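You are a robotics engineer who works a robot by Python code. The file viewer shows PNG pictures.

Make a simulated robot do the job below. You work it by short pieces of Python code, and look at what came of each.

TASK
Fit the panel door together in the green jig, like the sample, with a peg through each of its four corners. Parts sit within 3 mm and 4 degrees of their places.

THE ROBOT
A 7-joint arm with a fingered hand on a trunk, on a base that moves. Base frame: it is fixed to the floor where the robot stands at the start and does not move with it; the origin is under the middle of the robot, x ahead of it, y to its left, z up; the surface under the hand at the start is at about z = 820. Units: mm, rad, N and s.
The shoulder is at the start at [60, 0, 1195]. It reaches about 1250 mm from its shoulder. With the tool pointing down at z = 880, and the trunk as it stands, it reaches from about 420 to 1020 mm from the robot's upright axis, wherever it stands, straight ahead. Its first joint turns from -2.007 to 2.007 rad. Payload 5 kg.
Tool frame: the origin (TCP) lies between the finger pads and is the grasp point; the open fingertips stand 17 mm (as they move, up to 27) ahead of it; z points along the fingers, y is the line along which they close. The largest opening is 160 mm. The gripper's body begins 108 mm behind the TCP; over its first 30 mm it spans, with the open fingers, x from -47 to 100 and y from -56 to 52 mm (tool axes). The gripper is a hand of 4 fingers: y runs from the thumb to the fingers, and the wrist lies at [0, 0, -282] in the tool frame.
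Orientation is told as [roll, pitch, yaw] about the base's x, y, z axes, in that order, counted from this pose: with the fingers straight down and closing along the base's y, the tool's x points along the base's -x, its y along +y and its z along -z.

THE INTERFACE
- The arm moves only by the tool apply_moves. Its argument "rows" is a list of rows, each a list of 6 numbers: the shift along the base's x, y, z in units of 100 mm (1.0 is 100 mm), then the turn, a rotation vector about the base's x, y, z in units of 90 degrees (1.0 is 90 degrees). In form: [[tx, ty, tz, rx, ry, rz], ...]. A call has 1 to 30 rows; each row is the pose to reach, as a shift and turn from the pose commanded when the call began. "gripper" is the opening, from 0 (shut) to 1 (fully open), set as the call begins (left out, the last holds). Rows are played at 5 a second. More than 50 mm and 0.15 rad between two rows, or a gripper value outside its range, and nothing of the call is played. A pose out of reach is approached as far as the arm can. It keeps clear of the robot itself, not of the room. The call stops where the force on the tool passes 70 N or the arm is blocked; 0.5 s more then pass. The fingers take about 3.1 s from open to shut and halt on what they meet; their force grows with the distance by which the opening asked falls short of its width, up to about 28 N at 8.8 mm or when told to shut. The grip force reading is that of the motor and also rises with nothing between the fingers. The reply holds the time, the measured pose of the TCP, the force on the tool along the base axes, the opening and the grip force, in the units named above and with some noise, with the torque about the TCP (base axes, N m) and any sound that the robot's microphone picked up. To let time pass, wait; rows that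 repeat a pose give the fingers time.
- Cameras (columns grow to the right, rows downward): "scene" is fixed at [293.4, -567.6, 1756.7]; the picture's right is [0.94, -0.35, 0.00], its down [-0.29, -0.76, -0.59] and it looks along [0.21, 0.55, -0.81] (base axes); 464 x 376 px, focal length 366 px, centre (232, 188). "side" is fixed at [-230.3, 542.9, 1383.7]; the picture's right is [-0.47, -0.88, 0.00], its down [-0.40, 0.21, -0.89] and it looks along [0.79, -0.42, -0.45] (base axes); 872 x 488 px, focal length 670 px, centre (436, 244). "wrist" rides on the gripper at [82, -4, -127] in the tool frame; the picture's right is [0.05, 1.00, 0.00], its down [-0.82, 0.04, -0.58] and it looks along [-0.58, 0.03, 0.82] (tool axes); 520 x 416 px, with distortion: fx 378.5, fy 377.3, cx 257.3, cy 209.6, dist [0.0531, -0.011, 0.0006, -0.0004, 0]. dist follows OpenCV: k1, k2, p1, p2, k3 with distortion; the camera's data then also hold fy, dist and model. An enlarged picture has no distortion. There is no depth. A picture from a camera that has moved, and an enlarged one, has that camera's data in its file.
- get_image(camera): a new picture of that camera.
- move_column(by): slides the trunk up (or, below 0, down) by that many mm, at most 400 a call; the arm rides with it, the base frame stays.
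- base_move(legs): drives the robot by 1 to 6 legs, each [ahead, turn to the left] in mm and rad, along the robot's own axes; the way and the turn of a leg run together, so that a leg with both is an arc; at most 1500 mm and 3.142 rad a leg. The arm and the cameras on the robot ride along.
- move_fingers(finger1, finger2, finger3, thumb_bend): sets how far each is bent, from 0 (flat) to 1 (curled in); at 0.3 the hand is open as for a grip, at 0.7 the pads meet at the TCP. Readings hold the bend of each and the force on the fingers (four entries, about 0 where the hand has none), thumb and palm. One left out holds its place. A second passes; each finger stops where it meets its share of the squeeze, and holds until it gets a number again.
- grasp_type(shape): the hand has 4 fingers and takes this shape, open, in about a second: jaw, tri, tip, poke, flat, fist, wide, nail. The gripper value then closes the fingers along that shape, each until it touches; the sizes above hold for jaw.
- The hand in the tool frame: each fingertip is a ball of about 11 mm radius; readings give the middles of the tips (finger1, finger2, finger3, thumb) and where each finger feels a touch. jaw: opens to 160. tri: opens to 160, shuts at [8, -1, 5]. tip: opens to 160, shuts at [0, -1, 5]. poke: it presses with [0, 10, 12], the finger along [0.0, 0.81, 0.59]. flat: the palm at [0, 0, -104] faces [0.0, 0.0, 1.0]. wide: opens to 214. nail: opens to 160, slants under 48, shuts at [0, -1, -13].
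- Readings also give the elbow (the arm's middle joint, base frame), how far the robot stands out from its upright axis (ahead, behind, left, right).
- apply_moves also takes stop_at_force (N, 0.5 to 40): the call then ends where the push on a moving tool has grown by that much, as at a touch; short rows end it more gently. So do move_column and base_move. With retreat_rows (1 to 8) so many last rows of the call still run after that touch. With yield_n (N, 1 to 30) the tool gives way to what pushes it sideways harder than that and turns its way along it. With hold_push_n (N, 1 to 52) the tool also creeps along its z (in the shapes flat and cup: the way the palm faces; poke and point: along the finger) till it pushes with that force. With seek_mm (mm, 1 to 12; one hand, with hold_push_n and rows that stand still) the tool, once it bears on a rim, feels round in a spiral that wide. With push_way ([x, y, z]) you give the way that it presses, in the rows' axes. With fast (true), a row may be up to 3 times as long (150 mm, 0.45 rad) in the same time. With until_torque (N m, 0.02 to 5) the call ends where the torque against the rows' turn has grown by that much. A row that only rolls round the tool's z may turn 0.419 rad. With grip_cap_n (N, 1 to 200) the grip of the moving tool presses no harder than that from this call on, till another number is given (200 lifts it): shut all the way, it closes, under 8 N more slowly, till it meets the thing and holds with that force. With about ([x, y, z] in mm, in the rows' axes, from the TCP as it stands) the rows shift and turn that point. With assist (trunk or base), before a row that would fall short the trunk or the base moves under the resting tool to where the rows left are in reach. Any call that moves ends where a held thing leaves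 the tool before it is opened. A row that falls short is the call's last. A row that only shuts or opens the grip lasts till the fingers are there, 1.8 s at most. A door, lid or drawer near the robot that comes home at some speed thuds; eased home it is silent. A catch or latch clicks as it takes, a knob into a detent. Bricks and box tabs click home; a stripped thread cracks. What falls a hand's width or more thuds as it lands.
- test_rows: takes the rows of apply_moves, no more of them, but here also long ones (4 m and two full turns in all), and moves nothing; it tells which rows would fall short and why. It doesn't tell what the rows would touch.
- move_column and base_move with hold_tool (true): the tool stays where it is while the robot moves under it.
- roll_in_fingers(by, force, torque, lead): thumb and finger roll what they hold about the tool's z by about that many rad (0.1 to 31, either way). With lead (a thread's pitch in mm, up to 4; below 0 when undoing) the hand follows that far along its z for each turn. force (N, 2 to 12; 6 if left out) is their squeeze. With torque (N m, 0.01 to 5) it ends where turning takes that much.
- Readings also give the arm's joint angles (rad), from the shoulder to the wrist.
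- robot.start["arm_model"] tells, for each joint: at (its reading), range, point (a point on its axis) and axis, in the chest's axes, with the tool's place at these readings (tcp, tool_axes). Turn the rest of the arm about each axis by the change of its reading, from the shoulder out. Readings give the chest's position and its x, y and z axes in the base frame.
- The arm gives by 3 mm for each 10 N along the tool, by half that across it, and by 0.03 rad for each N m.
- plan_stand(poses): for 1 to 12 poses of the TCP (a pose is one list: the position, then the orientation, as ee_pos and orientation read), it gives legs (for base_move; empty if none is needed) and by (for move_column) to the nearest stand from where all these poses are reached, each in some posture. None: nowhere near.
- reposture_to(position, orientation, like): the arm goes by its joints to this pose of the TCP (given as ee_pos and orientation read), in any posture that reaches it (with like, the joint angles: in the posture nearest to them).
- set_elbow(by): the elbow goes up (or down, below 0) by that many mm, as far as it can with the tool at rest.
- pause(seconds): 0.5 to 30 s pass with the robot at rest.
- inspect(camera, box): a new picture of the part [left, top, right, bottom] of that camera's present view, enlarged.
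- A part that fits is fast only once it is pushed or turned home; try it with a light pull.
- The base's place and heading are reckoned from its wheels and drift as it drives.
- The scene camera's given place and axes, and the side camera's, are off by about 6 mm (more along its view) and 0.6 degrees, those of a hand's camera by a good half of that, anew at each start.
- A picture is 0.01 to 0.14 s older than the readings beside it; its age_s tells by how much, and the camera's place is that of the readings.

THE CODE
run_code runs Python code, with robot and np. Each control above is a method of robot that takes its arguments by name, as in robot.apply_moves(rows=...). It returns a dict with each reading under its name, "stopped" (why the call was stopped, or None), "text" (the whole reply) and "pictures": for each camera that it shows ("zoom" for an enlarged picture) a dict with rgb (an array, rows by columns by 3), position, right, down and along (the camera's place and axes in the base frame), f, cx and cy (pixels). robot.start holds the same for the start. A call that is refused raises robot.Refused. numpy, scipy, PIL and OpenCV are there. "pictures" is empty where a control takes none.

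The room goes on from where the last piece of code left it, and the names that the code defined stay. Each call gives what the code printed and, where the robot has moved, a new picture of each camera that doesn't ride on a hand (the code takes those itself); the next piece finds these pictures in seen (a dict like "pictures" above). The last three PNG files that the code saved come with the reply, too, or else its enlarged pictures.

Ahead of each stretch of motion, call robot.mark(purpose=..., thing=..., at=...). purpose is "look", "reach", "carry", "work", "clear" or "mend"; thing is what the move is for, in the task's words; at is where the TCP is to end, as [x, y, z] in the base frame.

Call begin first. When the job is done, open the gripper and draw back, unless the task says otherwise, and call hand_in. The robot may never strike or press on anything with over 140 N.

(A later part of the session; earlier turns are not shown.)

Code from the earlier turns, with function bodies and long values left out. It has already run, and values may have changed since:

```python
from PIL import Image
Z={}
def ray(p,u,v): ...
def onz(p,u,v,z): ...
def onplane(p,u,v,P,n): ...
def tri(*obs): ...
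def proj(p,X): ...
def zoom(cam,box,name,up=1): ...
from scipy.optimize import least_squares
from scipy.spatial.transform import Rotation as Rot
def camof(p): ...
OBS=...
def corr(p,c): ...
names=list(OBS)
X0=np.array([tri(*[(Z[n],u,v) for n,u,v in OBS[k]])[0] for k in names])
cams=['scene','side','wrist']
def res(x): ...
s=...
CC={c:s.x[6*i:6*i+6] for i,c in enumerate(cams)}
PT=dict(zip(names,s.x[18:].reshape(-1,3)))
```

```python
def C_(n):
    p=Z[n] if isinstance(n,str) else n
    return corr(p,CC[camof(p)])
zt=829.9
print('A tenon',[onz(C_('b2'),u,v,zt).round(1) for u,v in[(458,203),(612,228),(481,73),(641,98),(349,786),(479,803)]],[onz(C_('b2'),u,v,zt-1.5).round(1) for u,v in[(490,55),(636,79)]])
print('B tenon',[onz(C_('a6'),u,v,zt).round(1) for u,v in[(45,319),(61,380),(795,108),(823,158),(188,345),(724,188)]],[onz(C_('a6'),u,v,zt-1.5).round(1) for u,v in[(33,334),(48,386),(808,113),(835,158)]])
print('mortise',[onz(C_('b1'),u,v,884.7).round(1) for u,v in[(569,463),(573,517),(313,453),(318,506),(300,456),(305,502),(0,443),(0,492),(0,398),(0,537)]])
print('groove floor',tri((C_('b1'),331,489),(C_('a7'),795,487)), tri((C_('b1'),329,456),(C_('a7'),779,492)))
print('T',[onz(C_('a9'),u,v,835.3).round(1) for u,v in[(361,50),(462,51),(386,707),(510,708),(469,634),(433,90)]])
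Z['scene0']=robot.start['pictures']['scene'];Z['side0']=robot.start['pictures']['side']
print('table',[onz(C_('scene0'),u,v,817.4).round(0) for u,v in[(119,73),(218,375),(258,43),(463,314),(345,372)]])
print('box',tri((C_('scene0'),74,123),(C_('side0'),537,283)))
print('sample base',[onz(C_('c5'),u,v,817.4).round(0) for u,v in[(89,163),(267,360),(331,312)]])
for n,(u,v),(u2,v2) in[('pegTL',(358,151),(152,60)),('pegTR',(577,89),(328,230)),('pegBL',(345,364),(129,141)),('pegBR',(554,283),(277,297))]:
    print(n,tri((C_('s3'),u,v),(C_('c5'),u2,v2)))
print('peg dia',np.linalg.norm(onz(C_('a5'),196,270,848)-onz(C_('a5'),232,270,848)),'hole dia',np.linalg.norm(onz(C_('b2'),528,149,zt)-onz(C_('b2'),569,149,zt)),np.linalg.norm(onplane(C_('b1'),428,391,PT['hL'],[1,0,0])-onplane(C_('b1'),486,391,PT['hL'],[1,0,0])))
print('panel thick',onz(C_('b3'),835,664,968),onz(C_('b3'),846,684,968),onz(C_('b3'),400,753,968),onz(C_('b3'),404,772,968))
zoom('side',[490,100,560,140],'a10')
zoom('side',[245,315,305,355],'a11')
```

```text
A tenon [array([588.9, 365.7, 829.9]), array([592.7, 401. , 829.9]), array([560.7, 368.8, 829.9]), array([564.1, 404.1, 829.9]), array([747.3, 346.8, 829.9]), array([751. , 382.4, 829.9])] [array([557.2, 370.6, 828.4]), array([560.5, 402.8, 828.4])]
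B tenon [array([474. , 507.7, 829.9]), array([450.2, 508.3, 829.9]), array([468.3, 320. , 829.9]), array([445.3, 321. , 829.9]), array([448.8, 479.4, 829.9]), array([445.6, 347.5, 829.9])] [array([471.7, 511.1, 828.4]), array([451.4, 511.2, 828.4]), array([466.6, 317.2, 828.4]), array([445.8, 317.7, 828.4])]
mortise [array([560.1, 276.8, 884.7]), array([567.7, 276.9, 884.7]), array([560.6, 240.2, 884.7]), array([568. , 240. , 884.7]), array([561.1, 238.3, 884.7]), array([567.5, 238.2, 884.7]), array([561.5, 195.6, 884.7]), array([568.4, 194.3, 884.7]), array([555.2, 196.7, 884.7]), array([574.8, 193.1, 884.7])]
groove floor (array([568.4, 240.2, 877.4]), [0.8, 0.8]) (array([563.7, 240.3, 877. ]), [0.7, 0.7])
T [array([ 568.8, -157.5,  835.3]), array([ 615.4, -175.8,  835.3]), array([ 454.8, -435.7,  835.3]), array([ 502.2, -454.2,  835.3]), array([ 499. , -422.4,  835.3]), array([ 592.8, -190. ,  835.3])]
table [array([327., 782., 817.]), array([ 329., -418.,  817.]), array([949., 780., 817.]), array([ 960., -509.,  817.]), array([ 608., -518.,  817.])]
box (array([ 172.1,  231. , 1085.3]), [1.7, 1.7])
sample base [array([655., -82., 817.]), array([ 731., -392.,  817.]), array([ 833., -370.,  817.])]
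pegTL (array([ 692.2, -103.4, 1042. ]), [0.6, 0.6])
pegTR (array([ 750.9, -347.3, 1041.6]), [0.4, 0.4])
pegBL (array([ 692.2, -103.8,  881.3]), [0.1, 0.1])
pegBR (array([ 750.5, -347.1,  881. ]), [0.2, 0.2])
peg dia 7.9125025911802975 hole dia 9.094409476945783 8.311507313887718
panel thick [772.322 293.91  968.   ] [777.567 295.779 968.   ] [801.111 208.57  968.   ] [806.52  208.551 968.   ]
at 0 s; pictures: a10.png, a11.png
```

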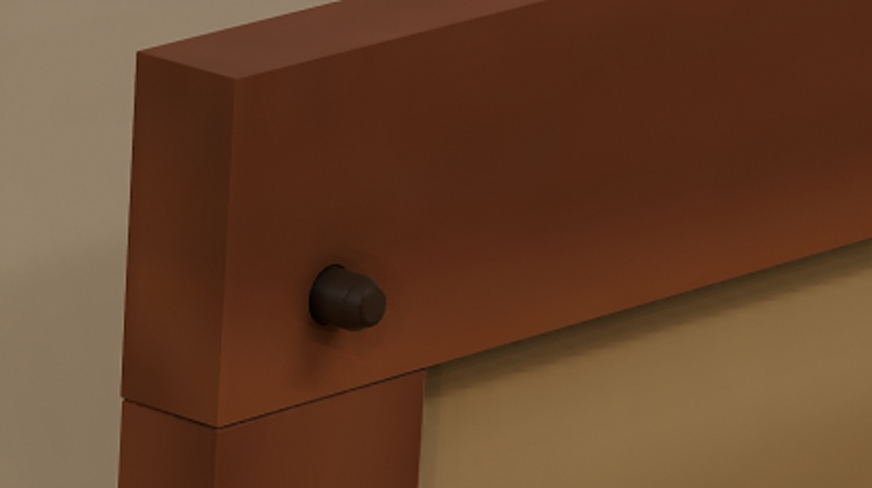

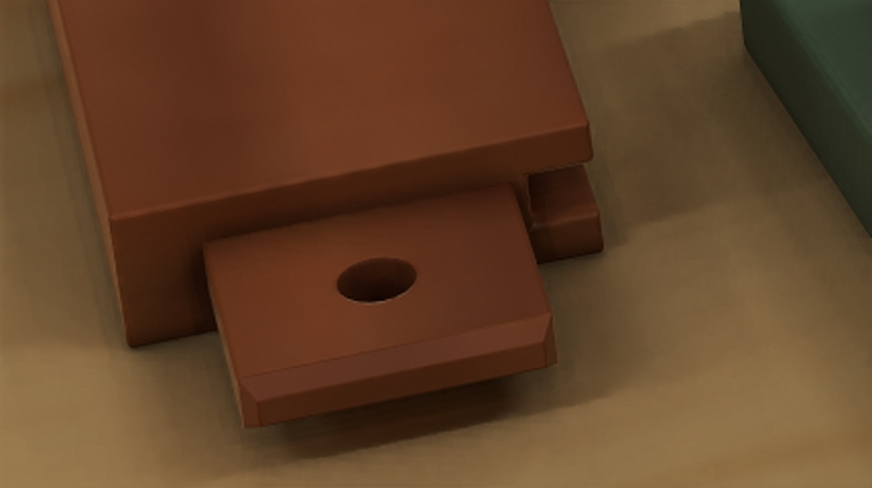

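```python
AM=robot.start['arm_model'];q0=np.array(AM['at']);RNG=np.array(AM['range']);PN=np.array(AM['point']);AX=np.array(AM['axis']);AX/=np.linalg.norm(AX,axis=1)[:,None]
R0=np.array([[-1,0,0],[0,1,0],[0,0,-1.]]).T
def fk(q,chest=(0.4,0.7,1195.4),pts=False):
    R=np.eye(3);t=np.zeros(3);P=[]
    for i in range(7):
        P.append(R@PN[i]+t+chest)
        Ri=Rot.from_rotvec(AX[i]*(q[i]-q0[i])).as_matrix();t=t+R@(PN[i]-Ri@PN[i]);R=R@Ri
    p=R@np.array(AM['tcp'])+t+chest;RR=R@np.array(AM['tool_axes']).T
    return (p,RR,P) if pts else (p,RR)
def ik(p,R,qs,chest=(0.4,0.7,1195.4),w=1.):
    def f(q):
        a,b=fk(q,chest);return np.r_[a-p,300*Rot.from_matrix(b@R.T).as_rotvec(),w*(q-qs)]
    s=least_squares(f,np.clip(qs,RNG[:,0]+.02,RNG[:,1]-.02),bounds=(RNG[:,0]+.01,RNG[:,1]-.01))
    return s.x,np.linalg.norm(s.fun[:6])
def frame(z,y):
    z=np.array(z,float);z/=np.linalg.norm(z);y=np.array(y,float);y-=z*(y@z);y/=np.linalg.norm(y);return np.c_[np.cross(y,z),y,z]
def rpy(R): return Rot.from_matrix(R@R0.T).as_euler('xyz')
def Rof(o): return Rot.from_euler('xyz',o).as_matrix()@R0
def unit(v): v=np.array(v,float);return v/np.linalg.norm(v)
eS=unit(PT['sLn']+PT['sLf']-PT['sRn']-PT['sRf']);eS[2]=0;nS=np.cross(eS,[0,0,1]);print(eS,nS)
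Rh=frame(nS,-eS)
poses={'A':([655,375,830],frame([0,0,-1],[-.118,-.993,0])),'Ain':([564,258,950],Rh),'B':([460,414,830],frame([0,0,-1],[-1,.026,0])),'Bin':([567,9,950],Rh),
'T':([535,-306,830],frame([0,0,-1],[.926,-.378,0])),'T2':([535,-306,830],frame([0,0,-1],[-.926,.378,0])),'Tin':([565,136,1075],frame(nS,[0,0,-1])),'Tin2':([565,136,1075],frame(nS,[0,0,1])),
'pegLL':([535,258,870],frame([1,0,-.4],-eS)),'pegLR':([538,9,870],frame([1,0,-.4],-eS)),'pegUR':([538,9,1030],Rh)}
rng=np.random.default_rng(0)
for dx,dz in[(0,0),(0,-200),(0,-350),(-200,-100)]:
    print('chest',dx,dz)
    for k,(p,R) in poses.items():
        sol=[]
        for j5,j6,j7 in[(0,1,-2),(0,1,2),(0,-1,1.5),(0,-1,-1.5),(2,1,-1.5),(-2,1,1.5)]:
            q,e=ik(np.array(p,float),R,np.array([-.5,.5,0,2,j5,j6,j7]),(dx,0,1195+dz),w=.3)
            sol.append((round(e,1),q.round(2).tolist()))
        ok=[s for s in sol if s[0]<1]
        print(' ',k,ok[:3] if ok else min(sol))
```

```text
[-0.014  1.     0.   ] [ 1.     0.014 -0.   ]
chest 0 0
  A [(np.float64(0.0), [-0.6, 0.89, -0.05, 1.67, 0.07, 0.58, 2.2]), (np.float64(0.0), [-0.65, 0.9, -0.12, 1.67, 0.17, 0.58, 2.12]), (np.float64(0.0), [-1.2, 1.2, -0.98, 1.67, -1.95, -0.99, -1.69])]
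  Ain [(np.float64(0.0), [-1.03, 1.08, -0.16, 2.43, -2.2, 1.67, -1.19]), (np.float64(0.0), [-1.56, 1.29, -0.62, 2.43, 1.05, -1.2, 2.26]), (np.float64(0.0), [-0.72, 1.08, 0.12, 2.43, 0.81, -1.9, 1.75])]
  B [(np.float64(0.0), [-0.72, 0.76, 0.1, 2.03, -0.2, 0.36, -2.14]), (np.float64(0.0), [-1.48, 1.0, -0.85, 2.03, 1.21, 0.75, 2.99]), (np.float64(0.0), [-0.08, 1.05, 0.92, 2.03, 1.87, -0.81, 1.84])]
  Bin (np.float64(23.4), [-0.75, 1.43, -0.49, 2.56, 0.67, -2.0, 2.45])
  T [(np.float64(0.0), [0.13, 0.84, -0.54, 2.06, 0.91, 0.5, -0.97]), (np.float64(0.0), [0.84, 0.78, 0.33, 2.05, -0.61, 0.4, 0.36]), (np.float64(0.0), [-0.24, 1.16, -1.05, 2.05, -1.75, -0.94, 1.88])]
  T2 [(np.float64(0.0), [0.73, 0.76, 0.19, 2.06, -0.38, 0.36, -2.99]), (np.float64(0.0), [0.29, 0.78, -0.34, 2.06, 0.64, 0.41, 2.4]), (np.float64(0.0), [0.3, 0.78, -0.33, 2.06, 0.62, 0.4, 2.41])]
  Tin (np.float64(63.4), [-0.54, 0.88, 0.07, 2.56, 0.7, -1.91, -2.99])
  Tin2 (np.float64(63.5), [-0.38, 0.9, 0.22, 2.56, 0.63, -2.0, 0.03])
  pegLL [(np.float64(0.0), [-0.82, 1.01, 0.06, 2.47, -2.34, 1.45, -1.35]), (np.float64(0.0), [-1.39, 1.12, -0.46, 2.47, 0.82, -1.06, 2.17]), (np.float64(0.0), [-0.73, 1.02, 0.14, 2.47, 0.79, -1.51, 1.73])]
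  pegLR (np.float64(48.3), [0.75, 1.48, 0.54, 2.56, -0.38, -1.77, 0.7])
  pegUR (np.float64(86.1), [-0.82, 1.45, -0.55, 2.56, 0.8, -2.0, 2.55])
chest 0 -200
  A [(np.float64(0.0), [-0.59, 0.62, -0.04, 1.66, 0.03, 0.87, 2.23]), (np.float64(0.0), [-0.65, 0.62, -0.13, 1.66, 0.1, 0.87, 2.18]), (np.float64(0.0), [-1.29, 0.98, -1.17, 1.66, -2.17, -1.19, -1.58])]
  Ain (np.float64(17.0), [-0.01, 0.83, 0.95, 2.56, 0.67, -2.0, 1.07])
  B [(np.float64(0.0), [-0.65, 0.43, 0.18, 2.01, -0.12, 0.71, -2.21]), (np.float64(0.0), [-1.78, 1.14, -1.51, 2.01, 1.2, 1.34, 2.99]), (np.float64(0.0), [0.12, 0.87, 1.28, 2.01, 2.16, -1.08, 1.66])]
  Bin (np.float64(124.9), [1.01, 1.4, 1.04, 2.56, -0.54, -1.65, 0.42])
  T [(np.float64(0.0), [-0.09, 0.54, -0.82, 2.04, 0.55, 0.79, -0.68]), (np.float64(0.0), [0.69, 0.41, 0.14, 2.04, -0.08, 0.7, -0.11]), (np.float64(0.0), [-0.41, 1.01, -1.42, 2.04, -2.03, -1.21, 2.02])]
  T2 [(np.float64(0.0), [1.05, 0.46, 0.58, 2.04, -0.37, 0.74, -2.99]), (np.float64(0.0), [0.07, 0.47, -0.61, 2.04, 0.39, 0.74, 2.61]), (np.float64(0.0), [0.08, 0.47, -0.6, 2.04, 0.38, 0.74, 2.61])]
  Tin (np.float64(76.7), [0.64, 1.16, 1.79, 2.56, 0.6, -2.0, 1.84])
  Tin2 (np.float64(76.6), [0.64, 1.16, 1.79, 2.56, 0.6, -2.0, -1.3])
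  pegLL (np.float64(20.8), [0.22, 1.19, 1.34, 2.56, 0.77, -2.0, 0.74])
  pegLR (np.float64(131.0), [0.86, 2.2, 2.1, 2.56, 0.48, -2.0, -0.72])
  pegUR (np.float64(151.1), [1.26, -0.3, 1.18, 2.56, -0.28, -0.64, 2.04])
chest 0 -350
  A [(np.float64(0.0), [-0.58, 0.48, -0.03, 1.53, 0.01, 1.13, 2.24]), (np.float64(0.0), [-0.64, 0.48, -0.11, 1.53, 0.06, 1.13, 2.21]), (np.float64(0.0), [-1.32, 0.86, -1.31, 1.53, -2.31, -1.4, -1.5])]
  Ain (np.float64(6.5), [0.44, 0.96, 1.67, 2.56, 0.67, -2.0, 0.49])
  B [(np.float64(0.0), [-0.64, 0.25, 0.19, 1.89, -0.05, 1.01, -2.26]), (np.float64(0.0), [-1.78, 1.18, -1.82, 1.89, 1.12, 1.67, 2.99]), (np.float64(0.0), [0.23, 0.83, 1.56, 1.89, 2.29, -1.35, 1.6])]
  Bin (np.float64(100.1), [-0.94, -0.3, -0.79, 2.56, -2.81, 0.65, -2.03])
  T [(np.float64(0.0), [-0.15, 0.31, -0.86, 1.91, 0.28, 1.04, -0.44]), (np.float64(0.0), [0.39, 0.23, -0.2, 1.91, 0.05, 1.01, -0.23]), (np.float64(0.0), [0.35, 0.23, -0.25, 1.91, 0.07, 1.01, -0.25])]
  T2 [(np.float64(0.0), [1.41, 0.37, 1.02, 1.91, -0.36, 1.06, -2.99]), (np.float64(0.0), [0.02, 0.27, -0.65, 1.91, 0.19, 1.02, 2.78]), (np.float64(0.0), [-0.01, 0.28, -0.68, 1.91, 0.2, 1.02, 2.77])]
  Tin (np.float64(15.7), [-0.56, -0.3, 0.0, 2.56, 0.79, -0.85, 2.55])
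  Tin2 (np.float64(15.7), [-0.56, -0.3, 0.0, 2.56, 0.79, -0.85, -0.59])
  pegLL (np.float64(2.0), [-0.29, 0.03, 0.6, 2.56, -1.96, 0.91, -2.14])
  pegLR (np.float64(84.7), [-0.79, -0.3, -0.63, 2.56, -2.21, 0.32, -2.54])
  pegUR (np.float64(86.8), [-0.04, -0.3, 0.0, 2.56, 0.06, -0.59, 1.53])
chest -200 -100
  A [(np.float64(0.0), [-0.46, 1.06, -0.03, 1.02, 0.03, 1.06, 2.11]), (np.float64(0.0), [-0.49, 1.06, -0.1, 1.02, 0.1, 1.06, 2.08]), (np.float64(0.0), [-0.9, 1.36, -1.21, 1.02, -1.94, -1.38, -1.51])]
  Ain [(np.float64(0.0), [-0.7, 0.83, -0.18, 2.2, -2.57, 1.4, -1.52]), (np.float64(0.0), [-1.02, 0.93, -0.54, 2.2, 0.63, -1.24, 1.86]), (np.float64(0.0), [-0.54, 0.82, 0.0, 2.2, 0.53, -1.47, 1.51])]
  B [(np.float64(0.0), [-0.5, 0.79, 0.15, 1.61, -0.15, 0.76, -2.4]), (np.float64(0.0), [-1.32, 1.24, -1.24, 1.61, 1.23, 1.25, 2.99]), (np.float64(0.0), [0.07, 1.15, 1.13, 1.61, 2.01, -1.16, 1.37])]
  Bin [(np.float64(0.0), [-0.95, 1.31, -1.03, 2.35, -2.85, 1.43, -0.57]), (np.float64(0.0), [-0.34, 0.84, -0.35, 2.35, 0.09, -1.57, 1.83]), (np.float64(0.0), [-0.16, 0.81, -0.16, 2.35, 0.04, -1.58, 1.68])]
  T [(np.float64(0.0), [0.03, 0.9, -0.61, 1.57, 0.62, 0.88, -0.48]), (np.float64(0.0), [0.62, 0.82, 0.28, 1.57, -0.29, 0.79, 0.17]), (np.float64(0.0), [0.51, 0.8, 0.12, 1.57, -0.13, 0.78, 0.06])]
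  T2 [(np.float64(0.0), [0.59, 0.82, 0.25, 1.57, -0.26, 0.79, -2.99]), (np.float64(0.0), [0.13, 0.85, -0.45, 1.57, 0.46, 0.83, 2.78]), (np.float64(0.0), [0.15, 0.84, -0.41, 1.57, 0.42, 0.82, 2.8])]
  Tin [(np.float64(0.0), [-0.1, 0.52, 0.23, 2.37, -2.85, 1.35, -0.18]), (np.float64(0.0), [-0.16, 0.52, 0.16, 2.37, 0.29, -1.34, 2.99]), (np.float64(0.0), [-0.06, 0.53, 0.27, 2.37, 0.29, -1.36, 2.94])]
  Tin2 [(np.float64(0.0), [-0.11, 0.52, 0.21, 2.37, 0.29, -1.35, -0.18]), (np.float64(0.0), [-0.16, 0.52, 0.16, 2.37, -2.85, 1.34, 2.99]), (np.float64(0.0), [-0.79, 0.59, -0.55, 2.37, 0.31, -1.24, 0.2])]
  pegLL [(np.float64(0.0), [-0.47, 0.77, 0.1, 2.23, -2.54, 1.11, -1.73]), (np.float64(0.0), [-0.99, 0.85, -0.49, 2.23, 0.54, -0.88, 1.83]), (np.float64(0.0), [-0.56, 0.77, -0.0, 2.23, 0.6, -1.07, 1.48])]
  pegLR [(np.float64(0.0), [-0.3, 0.77, -0.3, 2.39, -0.0, -1.18, 1.79]), (np.float64(0.0), [-0.17, 0.75, -0.16, 2.39, 0.01, -1.18, 1.68]), (np.float64(0.0), [-0.22, 0.75, -0.22, 2.39, 0.01, -1.18, 1.73])]
  pegUR [(np.float64(0.0), [-0.32, 0.62, -0.33, 2.46, 0.03, -1.48, 1.76]), (np.float64(0.0), [-0.18, 0.6, -0.19, 2.46, 0.02, -1.48, 1.67]), (np.float64(0.0), [1.09, 1.44, 1.33, 2.46, -0.16, -1.36, 0.26])]
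at 0 s; pictures: none, as the robot has not moved
```

```python
Rhd=frame(nS,eS)
P2={'A':([655,375,836],frame([0,0,-1],[-.118,-.993,0]),2.2),'Ain':([563,258,950],Rh,1.5),'B':([460,414,836],frame([0,0,-1],[1,-.026,0]),.7),'Bin':([566,9,950],Rhd,-1.5),'BinUp':([566,9,990],Rhd,-1.5),
'P':([807,193,955],frame([0,0,-1],[.953,.303,0]),0),'Pup':([807,193,1010],frame([0,0,-1],[.953,.303,0]),0),'Pin':([565,130,1180],frame([0,0,-1],nS),0),
'T':([535,-306,836],frame([0,0,-1],[.926,-.378,0]),0),'T2':([535,-306,836],frame([0,0,-1],[-.926,.378,0]),2.8),'Tin':([565,136,1075],frame(nS,[0,0,-1]),2.8),'Tin2':([565,136,1075],frame(nS,[0,0,1]),0),
'pegLL':([525,258,872],frame([1,0,-.4],-eS),1.5),'pegLR':([528,9,872],frame([1,0,-.4],-eS),1.5),'pegUR':([528,9,1030],frame([1,0,-.4],-eS),1.5)}
for dx,dz in[(-150,0),(-180,0),(-180,-80),(-210,0)]:
    print('chest',dx,dz)
    for k,(p,R,j7) in P2.items():
        q,e=ik(np.array(p,float),R,np.array([-np.arctan2(p[1],p[0]+100),.7,0,2,0,1 if R[2,2]<-.9 else -1,j7]),(dx,0,1195+dz),w=.3)
        print(' ',k,round(e,1),q.round(2))
print(robot.plan_stand(poses=[list(map(float,list(p)+list(rpy(R)))) for p,R,_ in list(P2.values())[:12]])['text'])
```

```text
chest -150 0
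  A 0.0 [-0.46  1.08  0.01  1.22 -0.01  0.84  2.16]
  Ain 0.0 [-0.51  1.04  0.09  2.2   0.55 -1.69  1.55]
  B 0.0 [-0.64  0.87  0.01  1.72 -0.01  0.56  0.68]
  Bin 0.0 [-0.04  1.05 -0.02  2.36  0.01 -1.84 -1.55]
  BinUp 0.0 [-0.04  0.95 -0.02  2.41  0.01 -1.79 -1.55]
  P 0.0 [-0.21  1.14  0.02  0.8  -0.02  1.2  -0.09]
  Pup 0.0 [-0.21  1.1   0.02  0.77 -0.01  1.28 -0.09]
  Pin 0.0 [-0.22  0.41 -0.04  1.64  0.02  1.09  0.17]
  T 0.0 [ 0.47  0.87  0.02  1.7  -0.02  0.57 -0.05]
  T2 0.0 [ 0.4   0.88 -0.07  1.7   0.11  0.57  2.99]
  Tin 0.0 [-0.11  0.75  0.24  2.44  0.27 -1.65  2.99]
  Tin2 0.0 [-0.31  0.73  0.03  2.44  0.32 -1.61 -0.01]
  pegLL 0.0 [-0.54  0.98  0.1   2.26  0.6  -1.31  1.55]
  pegLR 0.0 [-0.    0.99  0.02  2.43  0.02 -1.47  1.55]
  pegUR 0.1 [ 0.    0.56  0.03  2.56  0.03 -1.17  1.55]
chest -180 0
  A 0.0 [-0.45  1.14  0.01  1.1  -0.01  0.91  2.15]
  Ain 0.0 [-0.49  1.04  0.08  2.15  0.52 -1.64  1.53]
  B 0.0 [-0.61  0.9   0.01  1.64 -0.01  0.6   0.66]
  Bin 0.0 [-0.04  1.04 -0.02  2.3   0.01 -1.77 -1.55]
  BinUp 0.0 [-0.03  0.95 -0.02  2.34  0.01 -1.72 -1.55]
  P 0.0 [-0.2   1.27  0.01  0.54 -0.01  1.33 -0.1 ]
  Pup 0.0 [-0.2   1.23  0.01  0.49 -0.01  1.42 -0.1 ]
  Pin 0.0 [-0.22  0.47 -0.04  1.55  0.02  1.12  0.16]
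  T 0.0 [ 0.45  0.91  0.01  1.61 -0.02  0.62 -0.03]
  T2 0.0 [ 0.37  0.91 -0.1   1.61  0.13  0.62  2.99]
  Tin 0.0 [-0.12  0.76  0.22  2.37  0.26 -1.59  2.99]
  Tin2 0.0 [-0.3   0.74  0.02  2.37  0.3  -1.55 -0.02]
  pegLL 0.0 [-0.52  0.98  0.08  2.21  0.57 -1.26  1.53]
  pegLR 0.0 [-0.    0.98  0.02  2.37  0.02 -1.4   1.55]
  pegUR 0.0 [-0.01  0.57  0.02  2.49  0.03 -1.11  1.55]
chest -180 -80
  A 0.0 [-0.45  1.04  0.01  1.11 -0.01  0.99  2.15]
  Ain 0.0 [-0.51  0.86  0.06  2.23  0.53 -1.55  1.5 ]
  B 0.0 [-0.61  0.78  0.01  1.66 -0.01  0.71  0.65]
  Bin 0.0 [-0.03  0.85 -0.02  2.38  0.01 -1.66 -1.55]
  BinUp 0.0 [-0.03  0.75 -0.02  2.42  0.   -1.59 -1.56]
  P 0.0 [-0.2   1.23  0.01  0.45 -0.01  1.46 -0.1 ]
  Pup 0.0 [-0.2   1.27  0.01  0.24 -0.01  1.63 -0.1 ]
  Pin 0.0 [-0.21  0.42 -0.03  1.44  0.01  1.28  0.16]
  T 0.0 [ 0.45  0.79  0.02  1.63 -0.02  0.72 -0.04]
  T2 0.0 [ 0.35  0.8  -0.12  1.63  0.13  0.73  2.99]
  Tin 0.0 [-0.15  0.55  0.19  2.41  0.3  -1.42  2.99]
  Tin2 0.0 [-0.3   0.55  0.02  2.41  0.31 -1.39 -0.07]
  pegLL 0.0 [-0.54  0.8   0.06  2.28  0.61 -1.16  1.48]
  pegLR 0.0 [-0.    0.78  0.02  2.44  0.02 -1.27  1.55]
  pegUR 0.0 [-0.01  0.37  0.02  2.5   0.03 -0.91  1.55]
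chest -210 0
  A 0.0 [-0.43  1.2   0.01  0.96 -0.01  0.98  2.13]
  Ain 0.0 [-0.47  1.04  0.07  2.09  0.49 -1.59  1.52]
  B 0.0 [-0.59  0.93  0.01  1.57 -0.02  0.65  0.63]
  Bin 0.0 [-0.03  1.04 -0.02  2.24  0.01 -1.7  -1.55]
  BinUp 0.0 [-0.03  0.94 -0.02  2.28  0.01 -1.65 -1.55]
  P 9.8 [-0.2   1.44 -0.05  0.18  0.05  1.5  -0.11]
  Pup 12.7 [-0.2   1.39 -0.02  0.18  0.02  1.55 -0.11]
  Pin 0.0 [-0.21  0.52 -0.04  1.46  0.02  1.16  0.15]
  T 0.0 [ 0.43  0.95  0.01  1.53 -0.02  0.67 -0.02]
  T2 0.0 [ 0.34  0.95 -0.13  1.53  0.16  0.68  2.99]
  Tin 0.0 [-0.12  0.76  0.19  2.31  0.24 -1.53  2.99]
  Tin2 0.0 [-0.28  0.75  0.01  2.31  0.28 -1.49 -0.03]
  pegLL 0.0 [-0.5   0.98  0.07  2.15  0.55 -1.21  1.51]
  pegLR 0.0 [-0.    0.98  0.02  2.3   0.02 -1.33  1.55]
  pegUR 0.0 [-0.    0.59  0.02  2.42  0.03 -1.06  1.55]
solution.py:74: UserWarning: Gimbal lock detected. Setting third angle to zero since it is not possible to uniquely determine all angles.
legs: []
by: 200.0
at 0 s; pictures: scene, side
```

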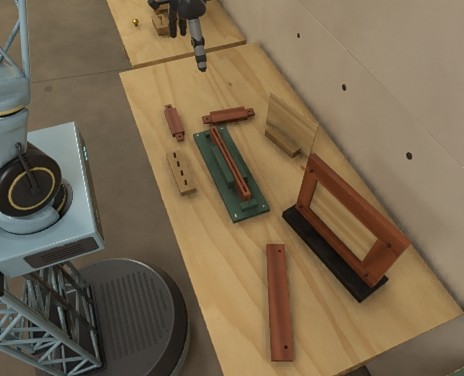

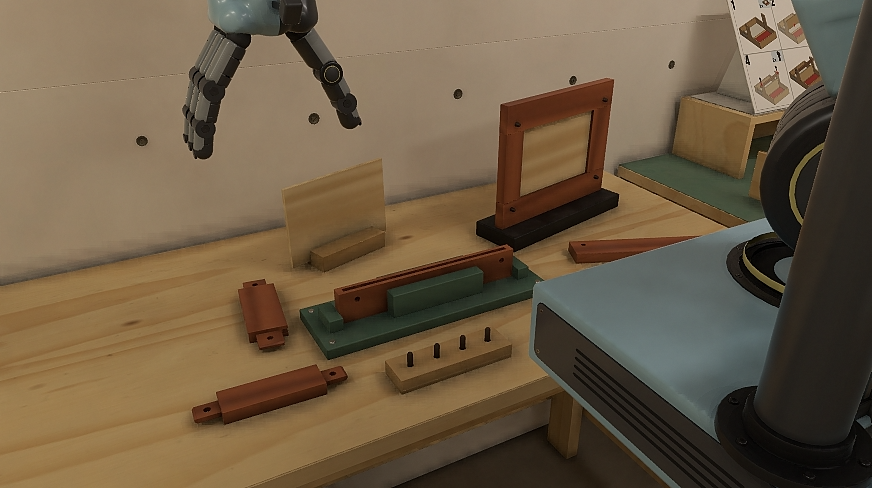

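```python
import warnings;warnings.filterwarnings('ignore')
def show(r,keys=('time','ee_pos','orientation','ft_force','torque','width','grasp_force','fingertips','finger forces','joint angles','chest position','stopped')):
    print('; '.join(f"{k}: {np.round(r[k],3).tolist() if k not in('stopped',) else r[k]}" for k in keys if k in r))
robot.mark(purpose='reach',thing='wide rail (stand back so the arm can stand it upright)',at=[533,352,1149])
r=robot.base_move(legs=[[-175,0]],hold_tool=True)
print(r['text'])
LAST=r
zoom('wrist',[100,0,250,120],'d1',2)
zoom('wrist',[180,45,380,205],'d2',2)
print({a:b for a,b in Z['d1'].items() if a!='rgb'})
```

```text
time: 4.2
ee_pos: [535.8, 349.9, 1149.0]
orientation: [0.001, 0.0, -0.002]
ft_force: [0.1, -0.2, 0.5]
torque: [0.0, -0.01, 0.01]
width: 160.2
grasp_force: 0.1
shape: jaw
bend: [0.3, 0.3, 0.3, 0.3]
finger forces: [0.0, 0.0, 0.0, 0.0, 0.0, 0.0]
fingertips: [[30.7, 90.4, 6.9], [0.6, 89.7, 7.8], [-29.0, 89.5, 6.9], [-0.1, -92.1, 3.6]]
joint angles: [-0.456, 0.565, 0.061, 1.457, -0.037, 1.121, -1.047]
elbow: [159.4, 133.5, 1593.4]
trunk travel left (down, up): [-550.0, 440.0]
robot x, y, heading: [-173.2, -4.2, -0.005]
stands out: [773.0, 310.0, 454.0, 350.0]
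chest position: [-173.3, 0.3, 1195.6]
chest axes: [[1.0, -0.0031, -0.0004], [0.0031, 1.0, -0.0002], [0.0004, 0.0002, 1.0]]
{'position': array([ 455.7,  345.3, 1277. ]), 'right': array([-0.047,  0.999, -0.   ]), 'down': array([0.815, 0.039, 0.578]), 'along': array([ 0.578,  0.027, -0.816]), 'f': 2653.2, 'cx': 1089.8, 'cy': 1455.4, 'age_s': 0.04}
at 4 s; pictures: scene, side, d1.png, d2.png
```

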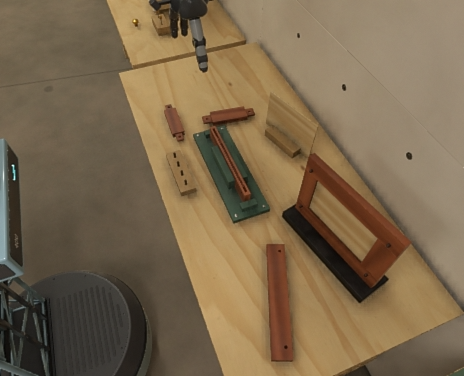

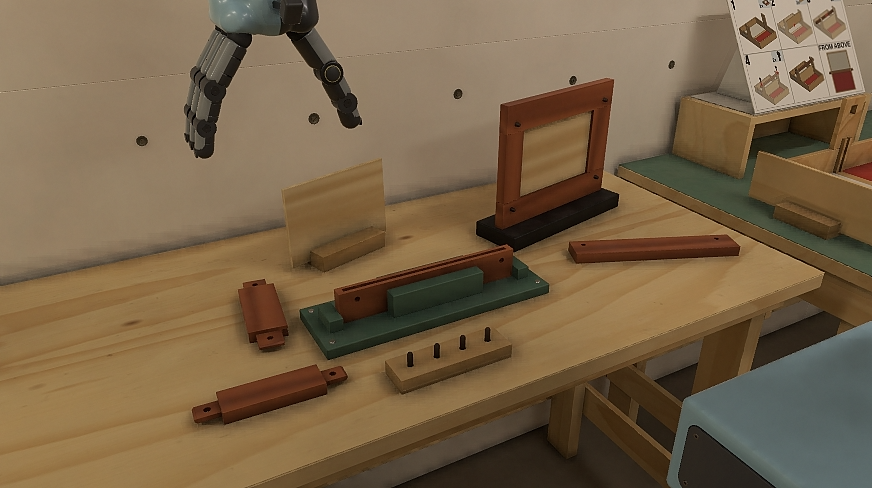

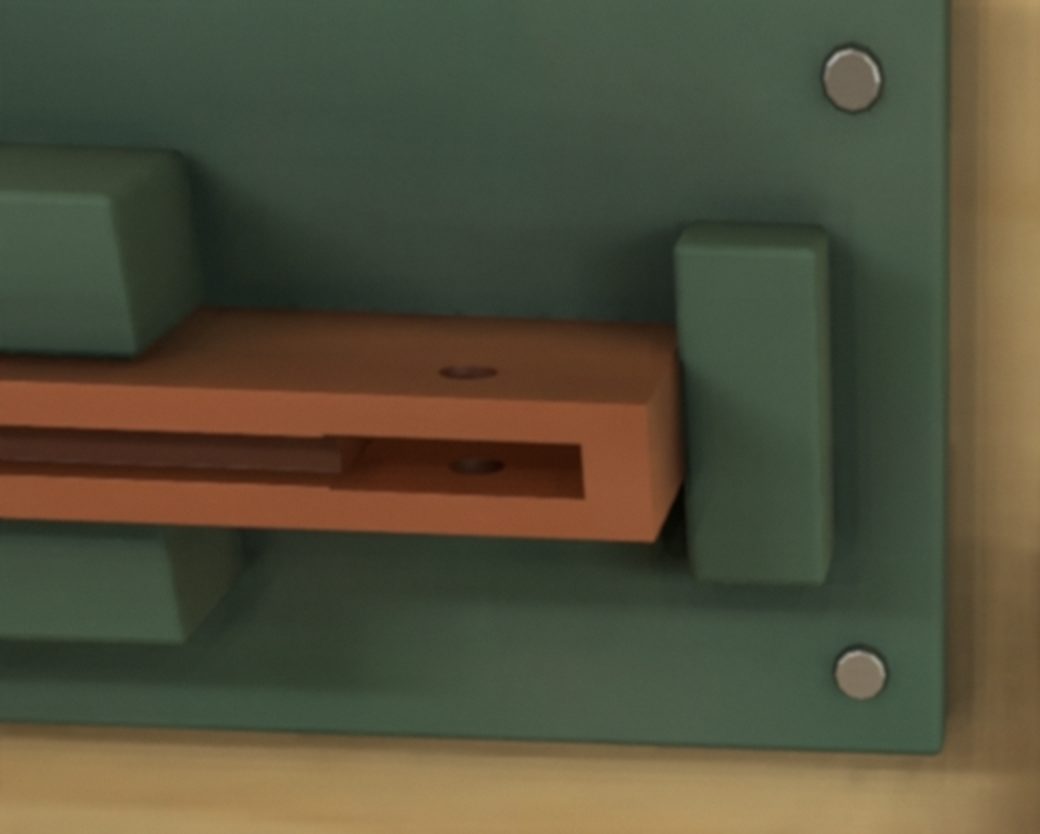

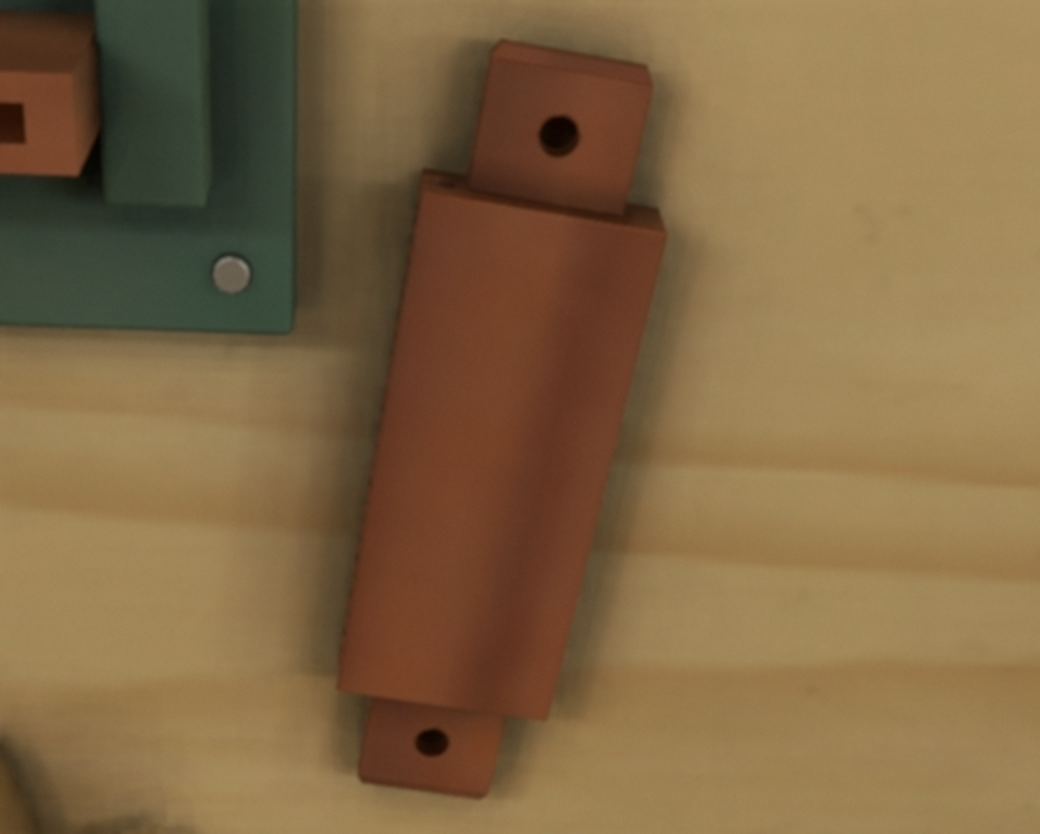

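```python
rs=[robot.get_image(camera='wrist') for i in range(6)]
print(rs[0].keys())
for r in rs:
    p=r['pictures']['wrist'];print(r.get('ee_pos'),r.get('orientation'),p['position'],p['right'],p['along'])
from scipy.spatial.transform import Slerp
from scipy.interpolate import PchipInterpolator
def rows_for(p0,R0_,wps,vmax=42,wmax=.135,ease=True):
    """smooth path through waypoints [(p,R),..] -> list of (p,R)"""
    P=[np.array(p0,float)]+[np.array(w[0],float) for w in wps];Rs=[R0_]+[w[1] for w in wps]
    seg=[max(np.linalg.norm(P[i+1]-P[i])/vmax,Rot.from_matrix(Rs[i+1]@Rs[i].T).magnitude()/wmax,1e-3) for i in range(len(wps))]
    s=np.r_[0,np.cumsum(seg)];n=int(np.ceil(s[-1]))+(1 if ease and s[-1]>2 else 0)
    pi=PchipInterpolator(s,np.array(P)) if len(P)>2 else (lambda t:P[0]+(P[1]-P[0])*t/s[-1])
    sl=Slerp(s,Rot.from_matrix(np.array(Rs)))
    while True:
        w=np.ones(n)
        if ease and n>3:w[0]=w[-1]=.5
        t=np.minimum(np.cumsum(w)/w.sum()*s[-1],s[-1])
        out=[(np.array(pi(x)),sl(x).as_matrix()) for x in t]
        a=[(P[0],Rs[0])]+out
        if all(np.linalg.norm(a[i+1][0]-a[i][0])<49 and Rot.from_matrix(a[i+1][1]@a[i][1].T).magnitude()<.148 for i in range(n)):return out
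        n+=1
def torows(p0,R0_,path):
    rows=[];prev=np.zeros(3)
    for p,R in path:
        v=Rot.from_matrix(R@R0_.T).as_rotvec();a=np.linalg.norm(v)
        if a>2.5:
            v2=v*(a-2*np.pi)/a
            if np.linalg.norm(v2-prev)<np.linalg.norm(v-prev):v=v2
        prev=v;rows.append([float(x) for x in np.r_[(p-p0)/100,v/(np.pi/2)]])
    return rows
print(LAST['text'][:80])
CMD=[np.array(LAST['ee_pos'],float),Rof(LAST['orientation'])]
def Rz(d):return Rot.from_euler('z',d,degrees=True).as_matrix()
aA=unit((PT['A3']+PT['A4']-PT['A1']-PT['A2'])*[1,1,0]);cA=(PT['A1']+PT['A2']+PT['A3']+PT['A4'])/4
print(aA,cA,np.degrees(np.arctan2(aA[1],aA[0])),onz(C_('b2'),283,345,834.7))
yA=np.degrees(np.arctan2(aA[1],aA[0]))-180
pA=cA+12*aA
path=rows_for(*CMD,[([600,362,1070],Rz(yA/2)@R0),([pA[0],pA[1],960],Rz(yA)@R0)])
print(len(path));print(robot.test_rows(rows=torows(*CMD,path))['text'])
```

```text
dict_keys(['stopped', 'text', 'taken', 'pictures'])
None None [ 455.7  345.3 1277. ] [-0.047  0.999 -0.   ] [ 0.578  0.027 -0.816]
None None [ 455.7  345.3 1277. ] [-0.047  0.999 -0.   ] [ 0.578  0.027 -0.816]
None None [ 455.7  345.3 1277. ] [-0.047  0.999 -0.   ] [ 0.578  0.027 -0.816]
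None None [ 455.7  345.3 1277. ] [-0.047  0.999 -0.   ] [ 0.578  0.027 -0.816]
None None [ 455.7  345.3 1277. ] [-0.047  0.999 -0.   ] [ 0.578  0.027 -0.816]
None None [ 455.7  345.3 1277. ] [-0.047  0.999 -0.   ] [ 0.578  0.027 -0.816]
time: 4.2
ee_pos: [535.8, 349.9, 1149.0]
orientation: [0.001, 0.0, -0.002]
ft_fo
[ 0.993 -0.114  0.   ] [655.39  375.395 835.252] -6.569201023734989 [622.239 327.078 834.7  ]
26
every row is in reach
fingertips at the last pose, as now bent (base frame): [[686.0, 280.0, 954.0], [656.0, 283.0, 954.0], [626.0, 287.0, 954.0], [677.0, 464.0, 957.0]]
at 4 s; pictures: scene, side
```

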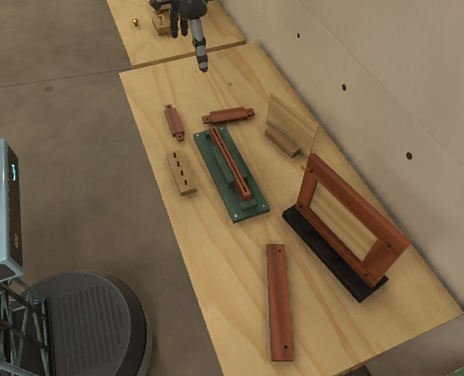

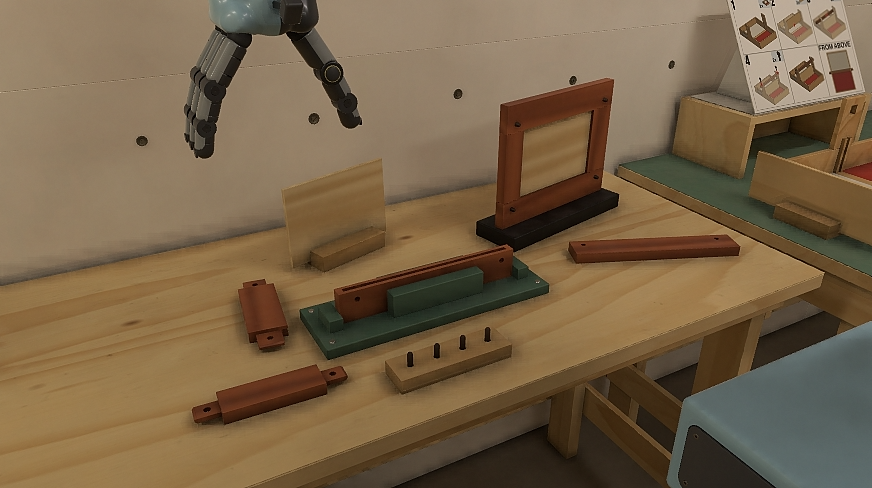

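```python
LOG=[]
def play(path,**kw):
    global LAST
    i=0
    while i<len(path):
        part=path[i:i+30] if len(path)-i<=30 else path[i:i+(len(path)-i+1)//2 if len(path)-i<=60 else i+30]
        r=robot.apply_moves(rows=torows(*CMD,part),**kw);LAST=r;i+=len(part)
        if r['stopped']:
            CMD[0]=np.array(r['ee_pos'],float);CMD[1]=Rof(r['orientation']);break
        CMD[0],CMD[1]=np.array(part[-1][0],float),part[-1][1]
    LOG.append({k:v for k,v in r.items() if k!='pictures'});show(r);return r
def go(wps,vmax=42,wmax=.135,ease=True,hold=0,**kw):
    path=rows_for(*CMD,wps,vmax,wmax,ease);path+= [path[-1]]*hold
    return play(path,**kw)
def test(wps,**kw):
    path=rows_for(*CMD,wps,**kw)
    if len(path)>30: path=path[len(path)%2==0::2]
    print(len(path),robot.test_rows(rows=torows(*CMD,path))['text'])
def wsnap(name,up=2):
    p=robot.get_image(camera='wrist')['pictures']['wrist']
    p=dict(p);im=Image.fromarray(p['rgb']).resize((520*up,416*up),Image.BICUBIC);im.save(name+'.png')
    p['rgb']=np.array(im)
    for k in('f','fy','cx','cy'):p[k]=p[k]*up
    Z[name]=p;return p
robot.mark(purpose='reach',thing='wide rail',at=[float(pA[0]),float(pA[1]),845])
r=play(path,gripper=.46)
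wsnap('e0')
```

```text
time: 10.0; ee_pos: [667.6, 372.6, 961.0]; orientation: [0.002, -0.002, 3.021]; ft_force: [-1.2, 1.0, 0.5]; torque: [0.03, -0.02, -0.04]; width: 74.1; grasp_force: 0.1; fingertips: [[30.3, 46.6, 5.8], [-0.1, 46.7, 5.9], [-30.5, 47.3, 6.1], [0.2, -50.3, 4.3]]; finger forces: [0.0, 0.0, 0.1, 0.0, 0.0, 0.0]; joint angles: [-0.726, 1.068, -0.583, 1.082, 0.56, 1.14, 1.848]; chest position: [-173.5, 0.4, 1195.1]; stopped: None
at 10 s; pictures: scene, side, e0.png
```

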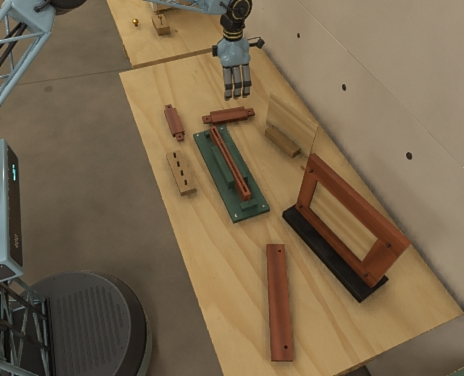

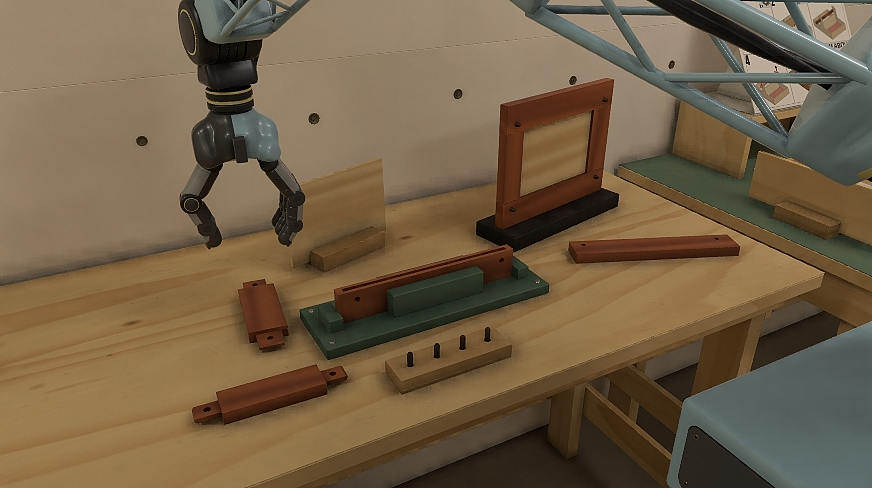

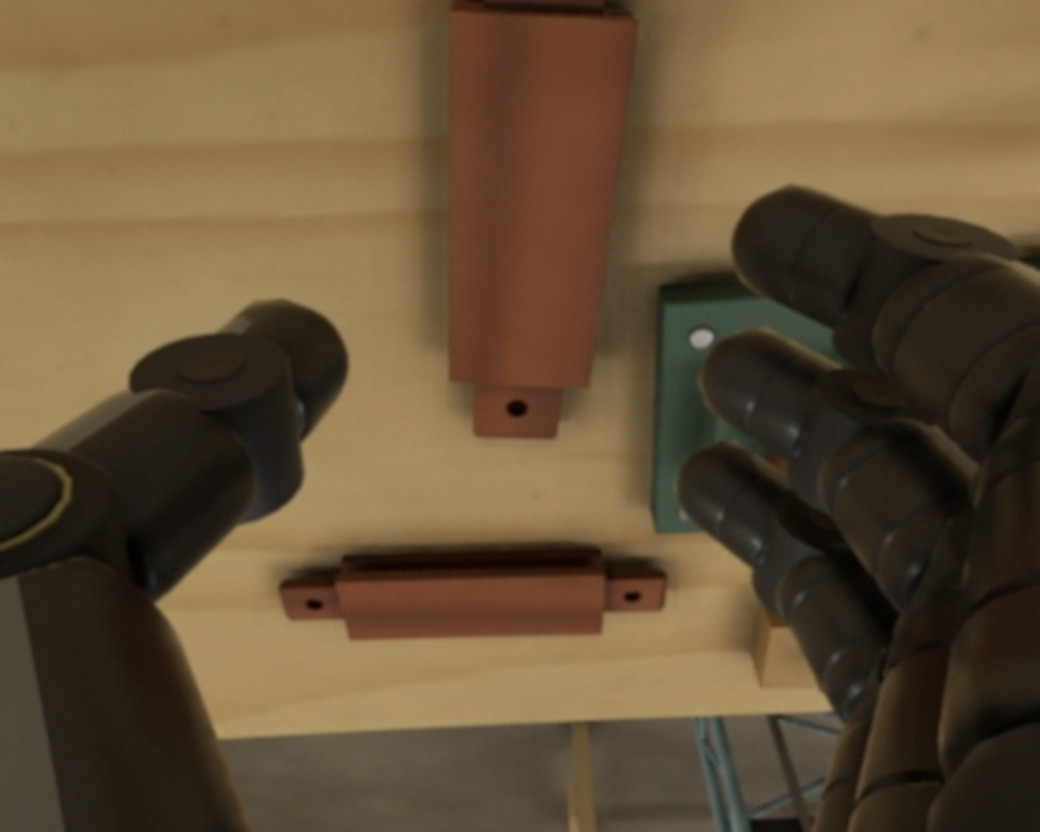

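```python
zoom('wrist',[200,120,380,264],'e1',2)
zoom('wrist',[130,200,350,376],'e2',2)
zoom('wrist',[190,0,350,128],'e3',2)
```

```text
at 10 s; pictures: e1.png, e2.png, e3.png
```

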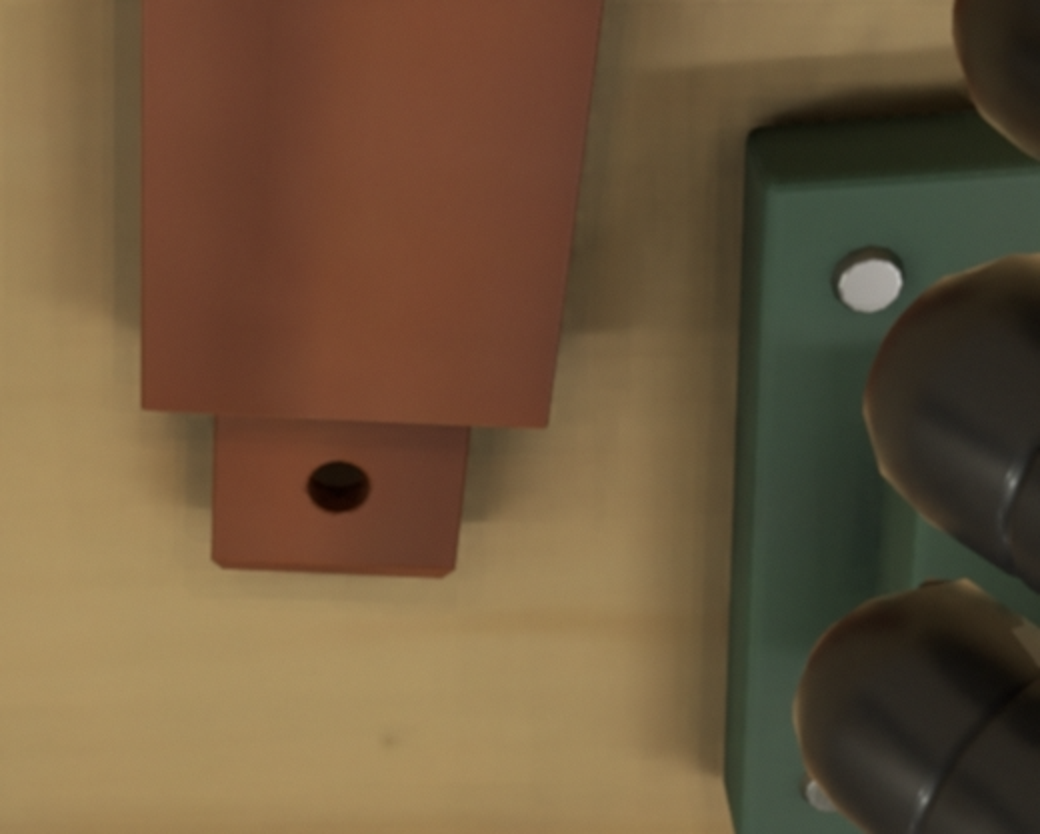

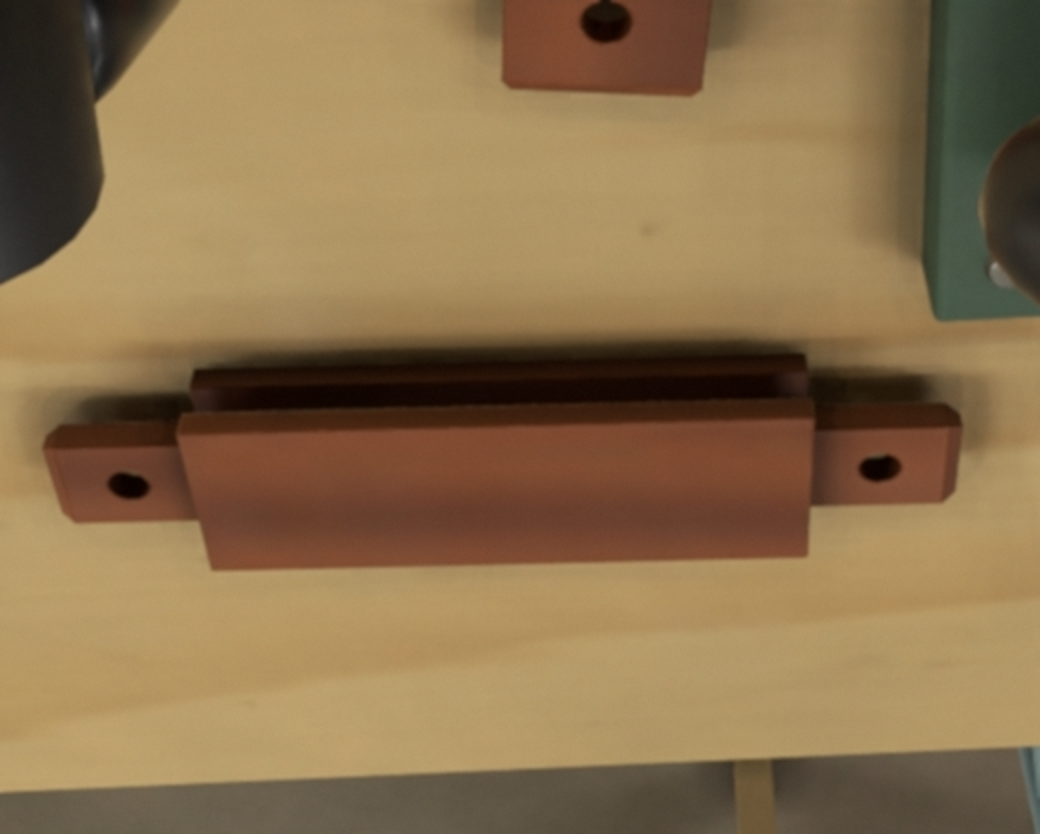

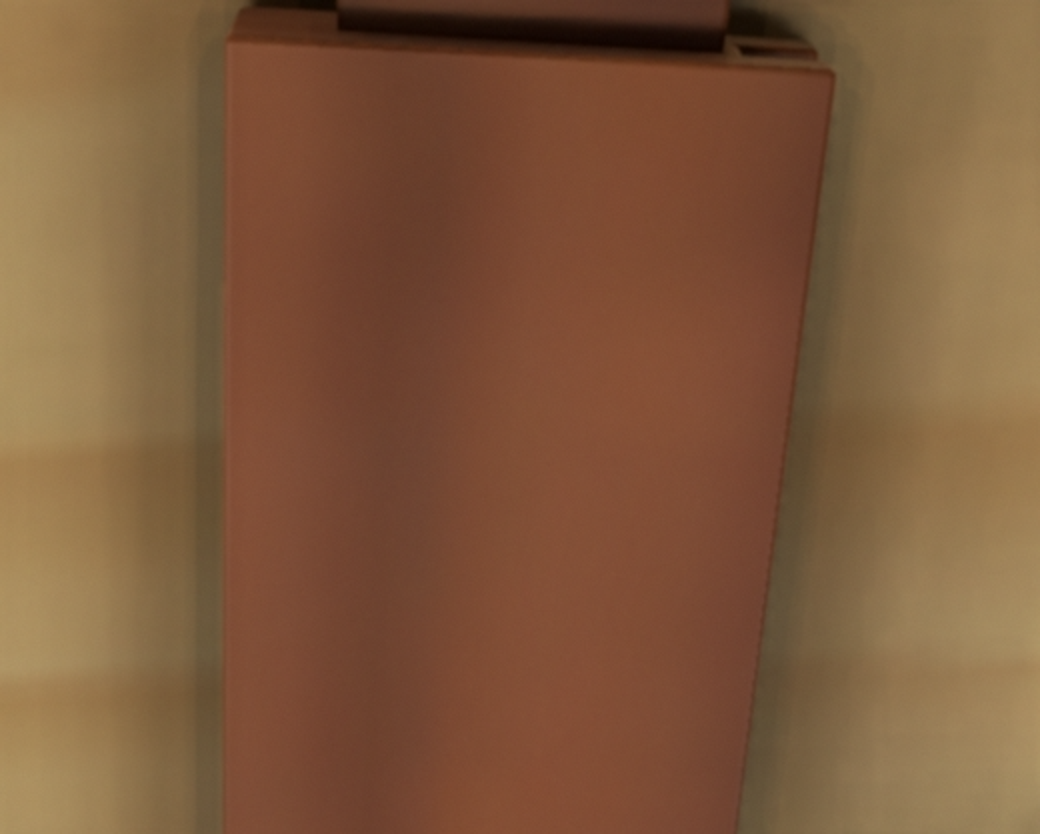

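```python
def camR(p):return np.c_[p['right'],p['down'],p['along']]
d0={'ee_pos':[535.8,349.9,1149.0],'orientation':[.001,0,-.002]}
for n,rd in[('b1',robot.start),('d1',d0),('e1',LAST)]:
    R=Rof(rd['orientation']);print(R.T@(Z[n]['position']-rd['ee_pos']),(R.T@camR(Z[n])).T.round(4).tolist())
print(fk(np.array(LAST['joint angles']),LAST['chest position'])[0],LAST['ee_pos'],LAST['chest axes'])
```

```text
[  80.968   -4.281 -128.081] [[0.0534, 0.9986, -0.0002], [-0.8163, 0.0436, -0.5759], [-0.5751, 0.031, 0.8175]]
[  80.091   -4.632 -128.005] [[0.0493, 0.9988, 0.0014], [-0.8148, 0.0411, -0.5782], [-0.5774, 0.0273, 0.8159]]
[  82.082   -6.099 -126.077] [[0.0527, 0.9986, 0.0002], [-0.815, 0.0432, -0.5778], [-0.5769, 0.0303, 0.8162]]
[666.131 376.408 962.399] [667.6, 372.6, 961.0] [[1.0, -0.0031, -0.0001], [0.0031, 1.0, -0.0003], [0.0001, 0.0003, 1.0]]
at 10 s; pictures: none, as the robot has not moved
```

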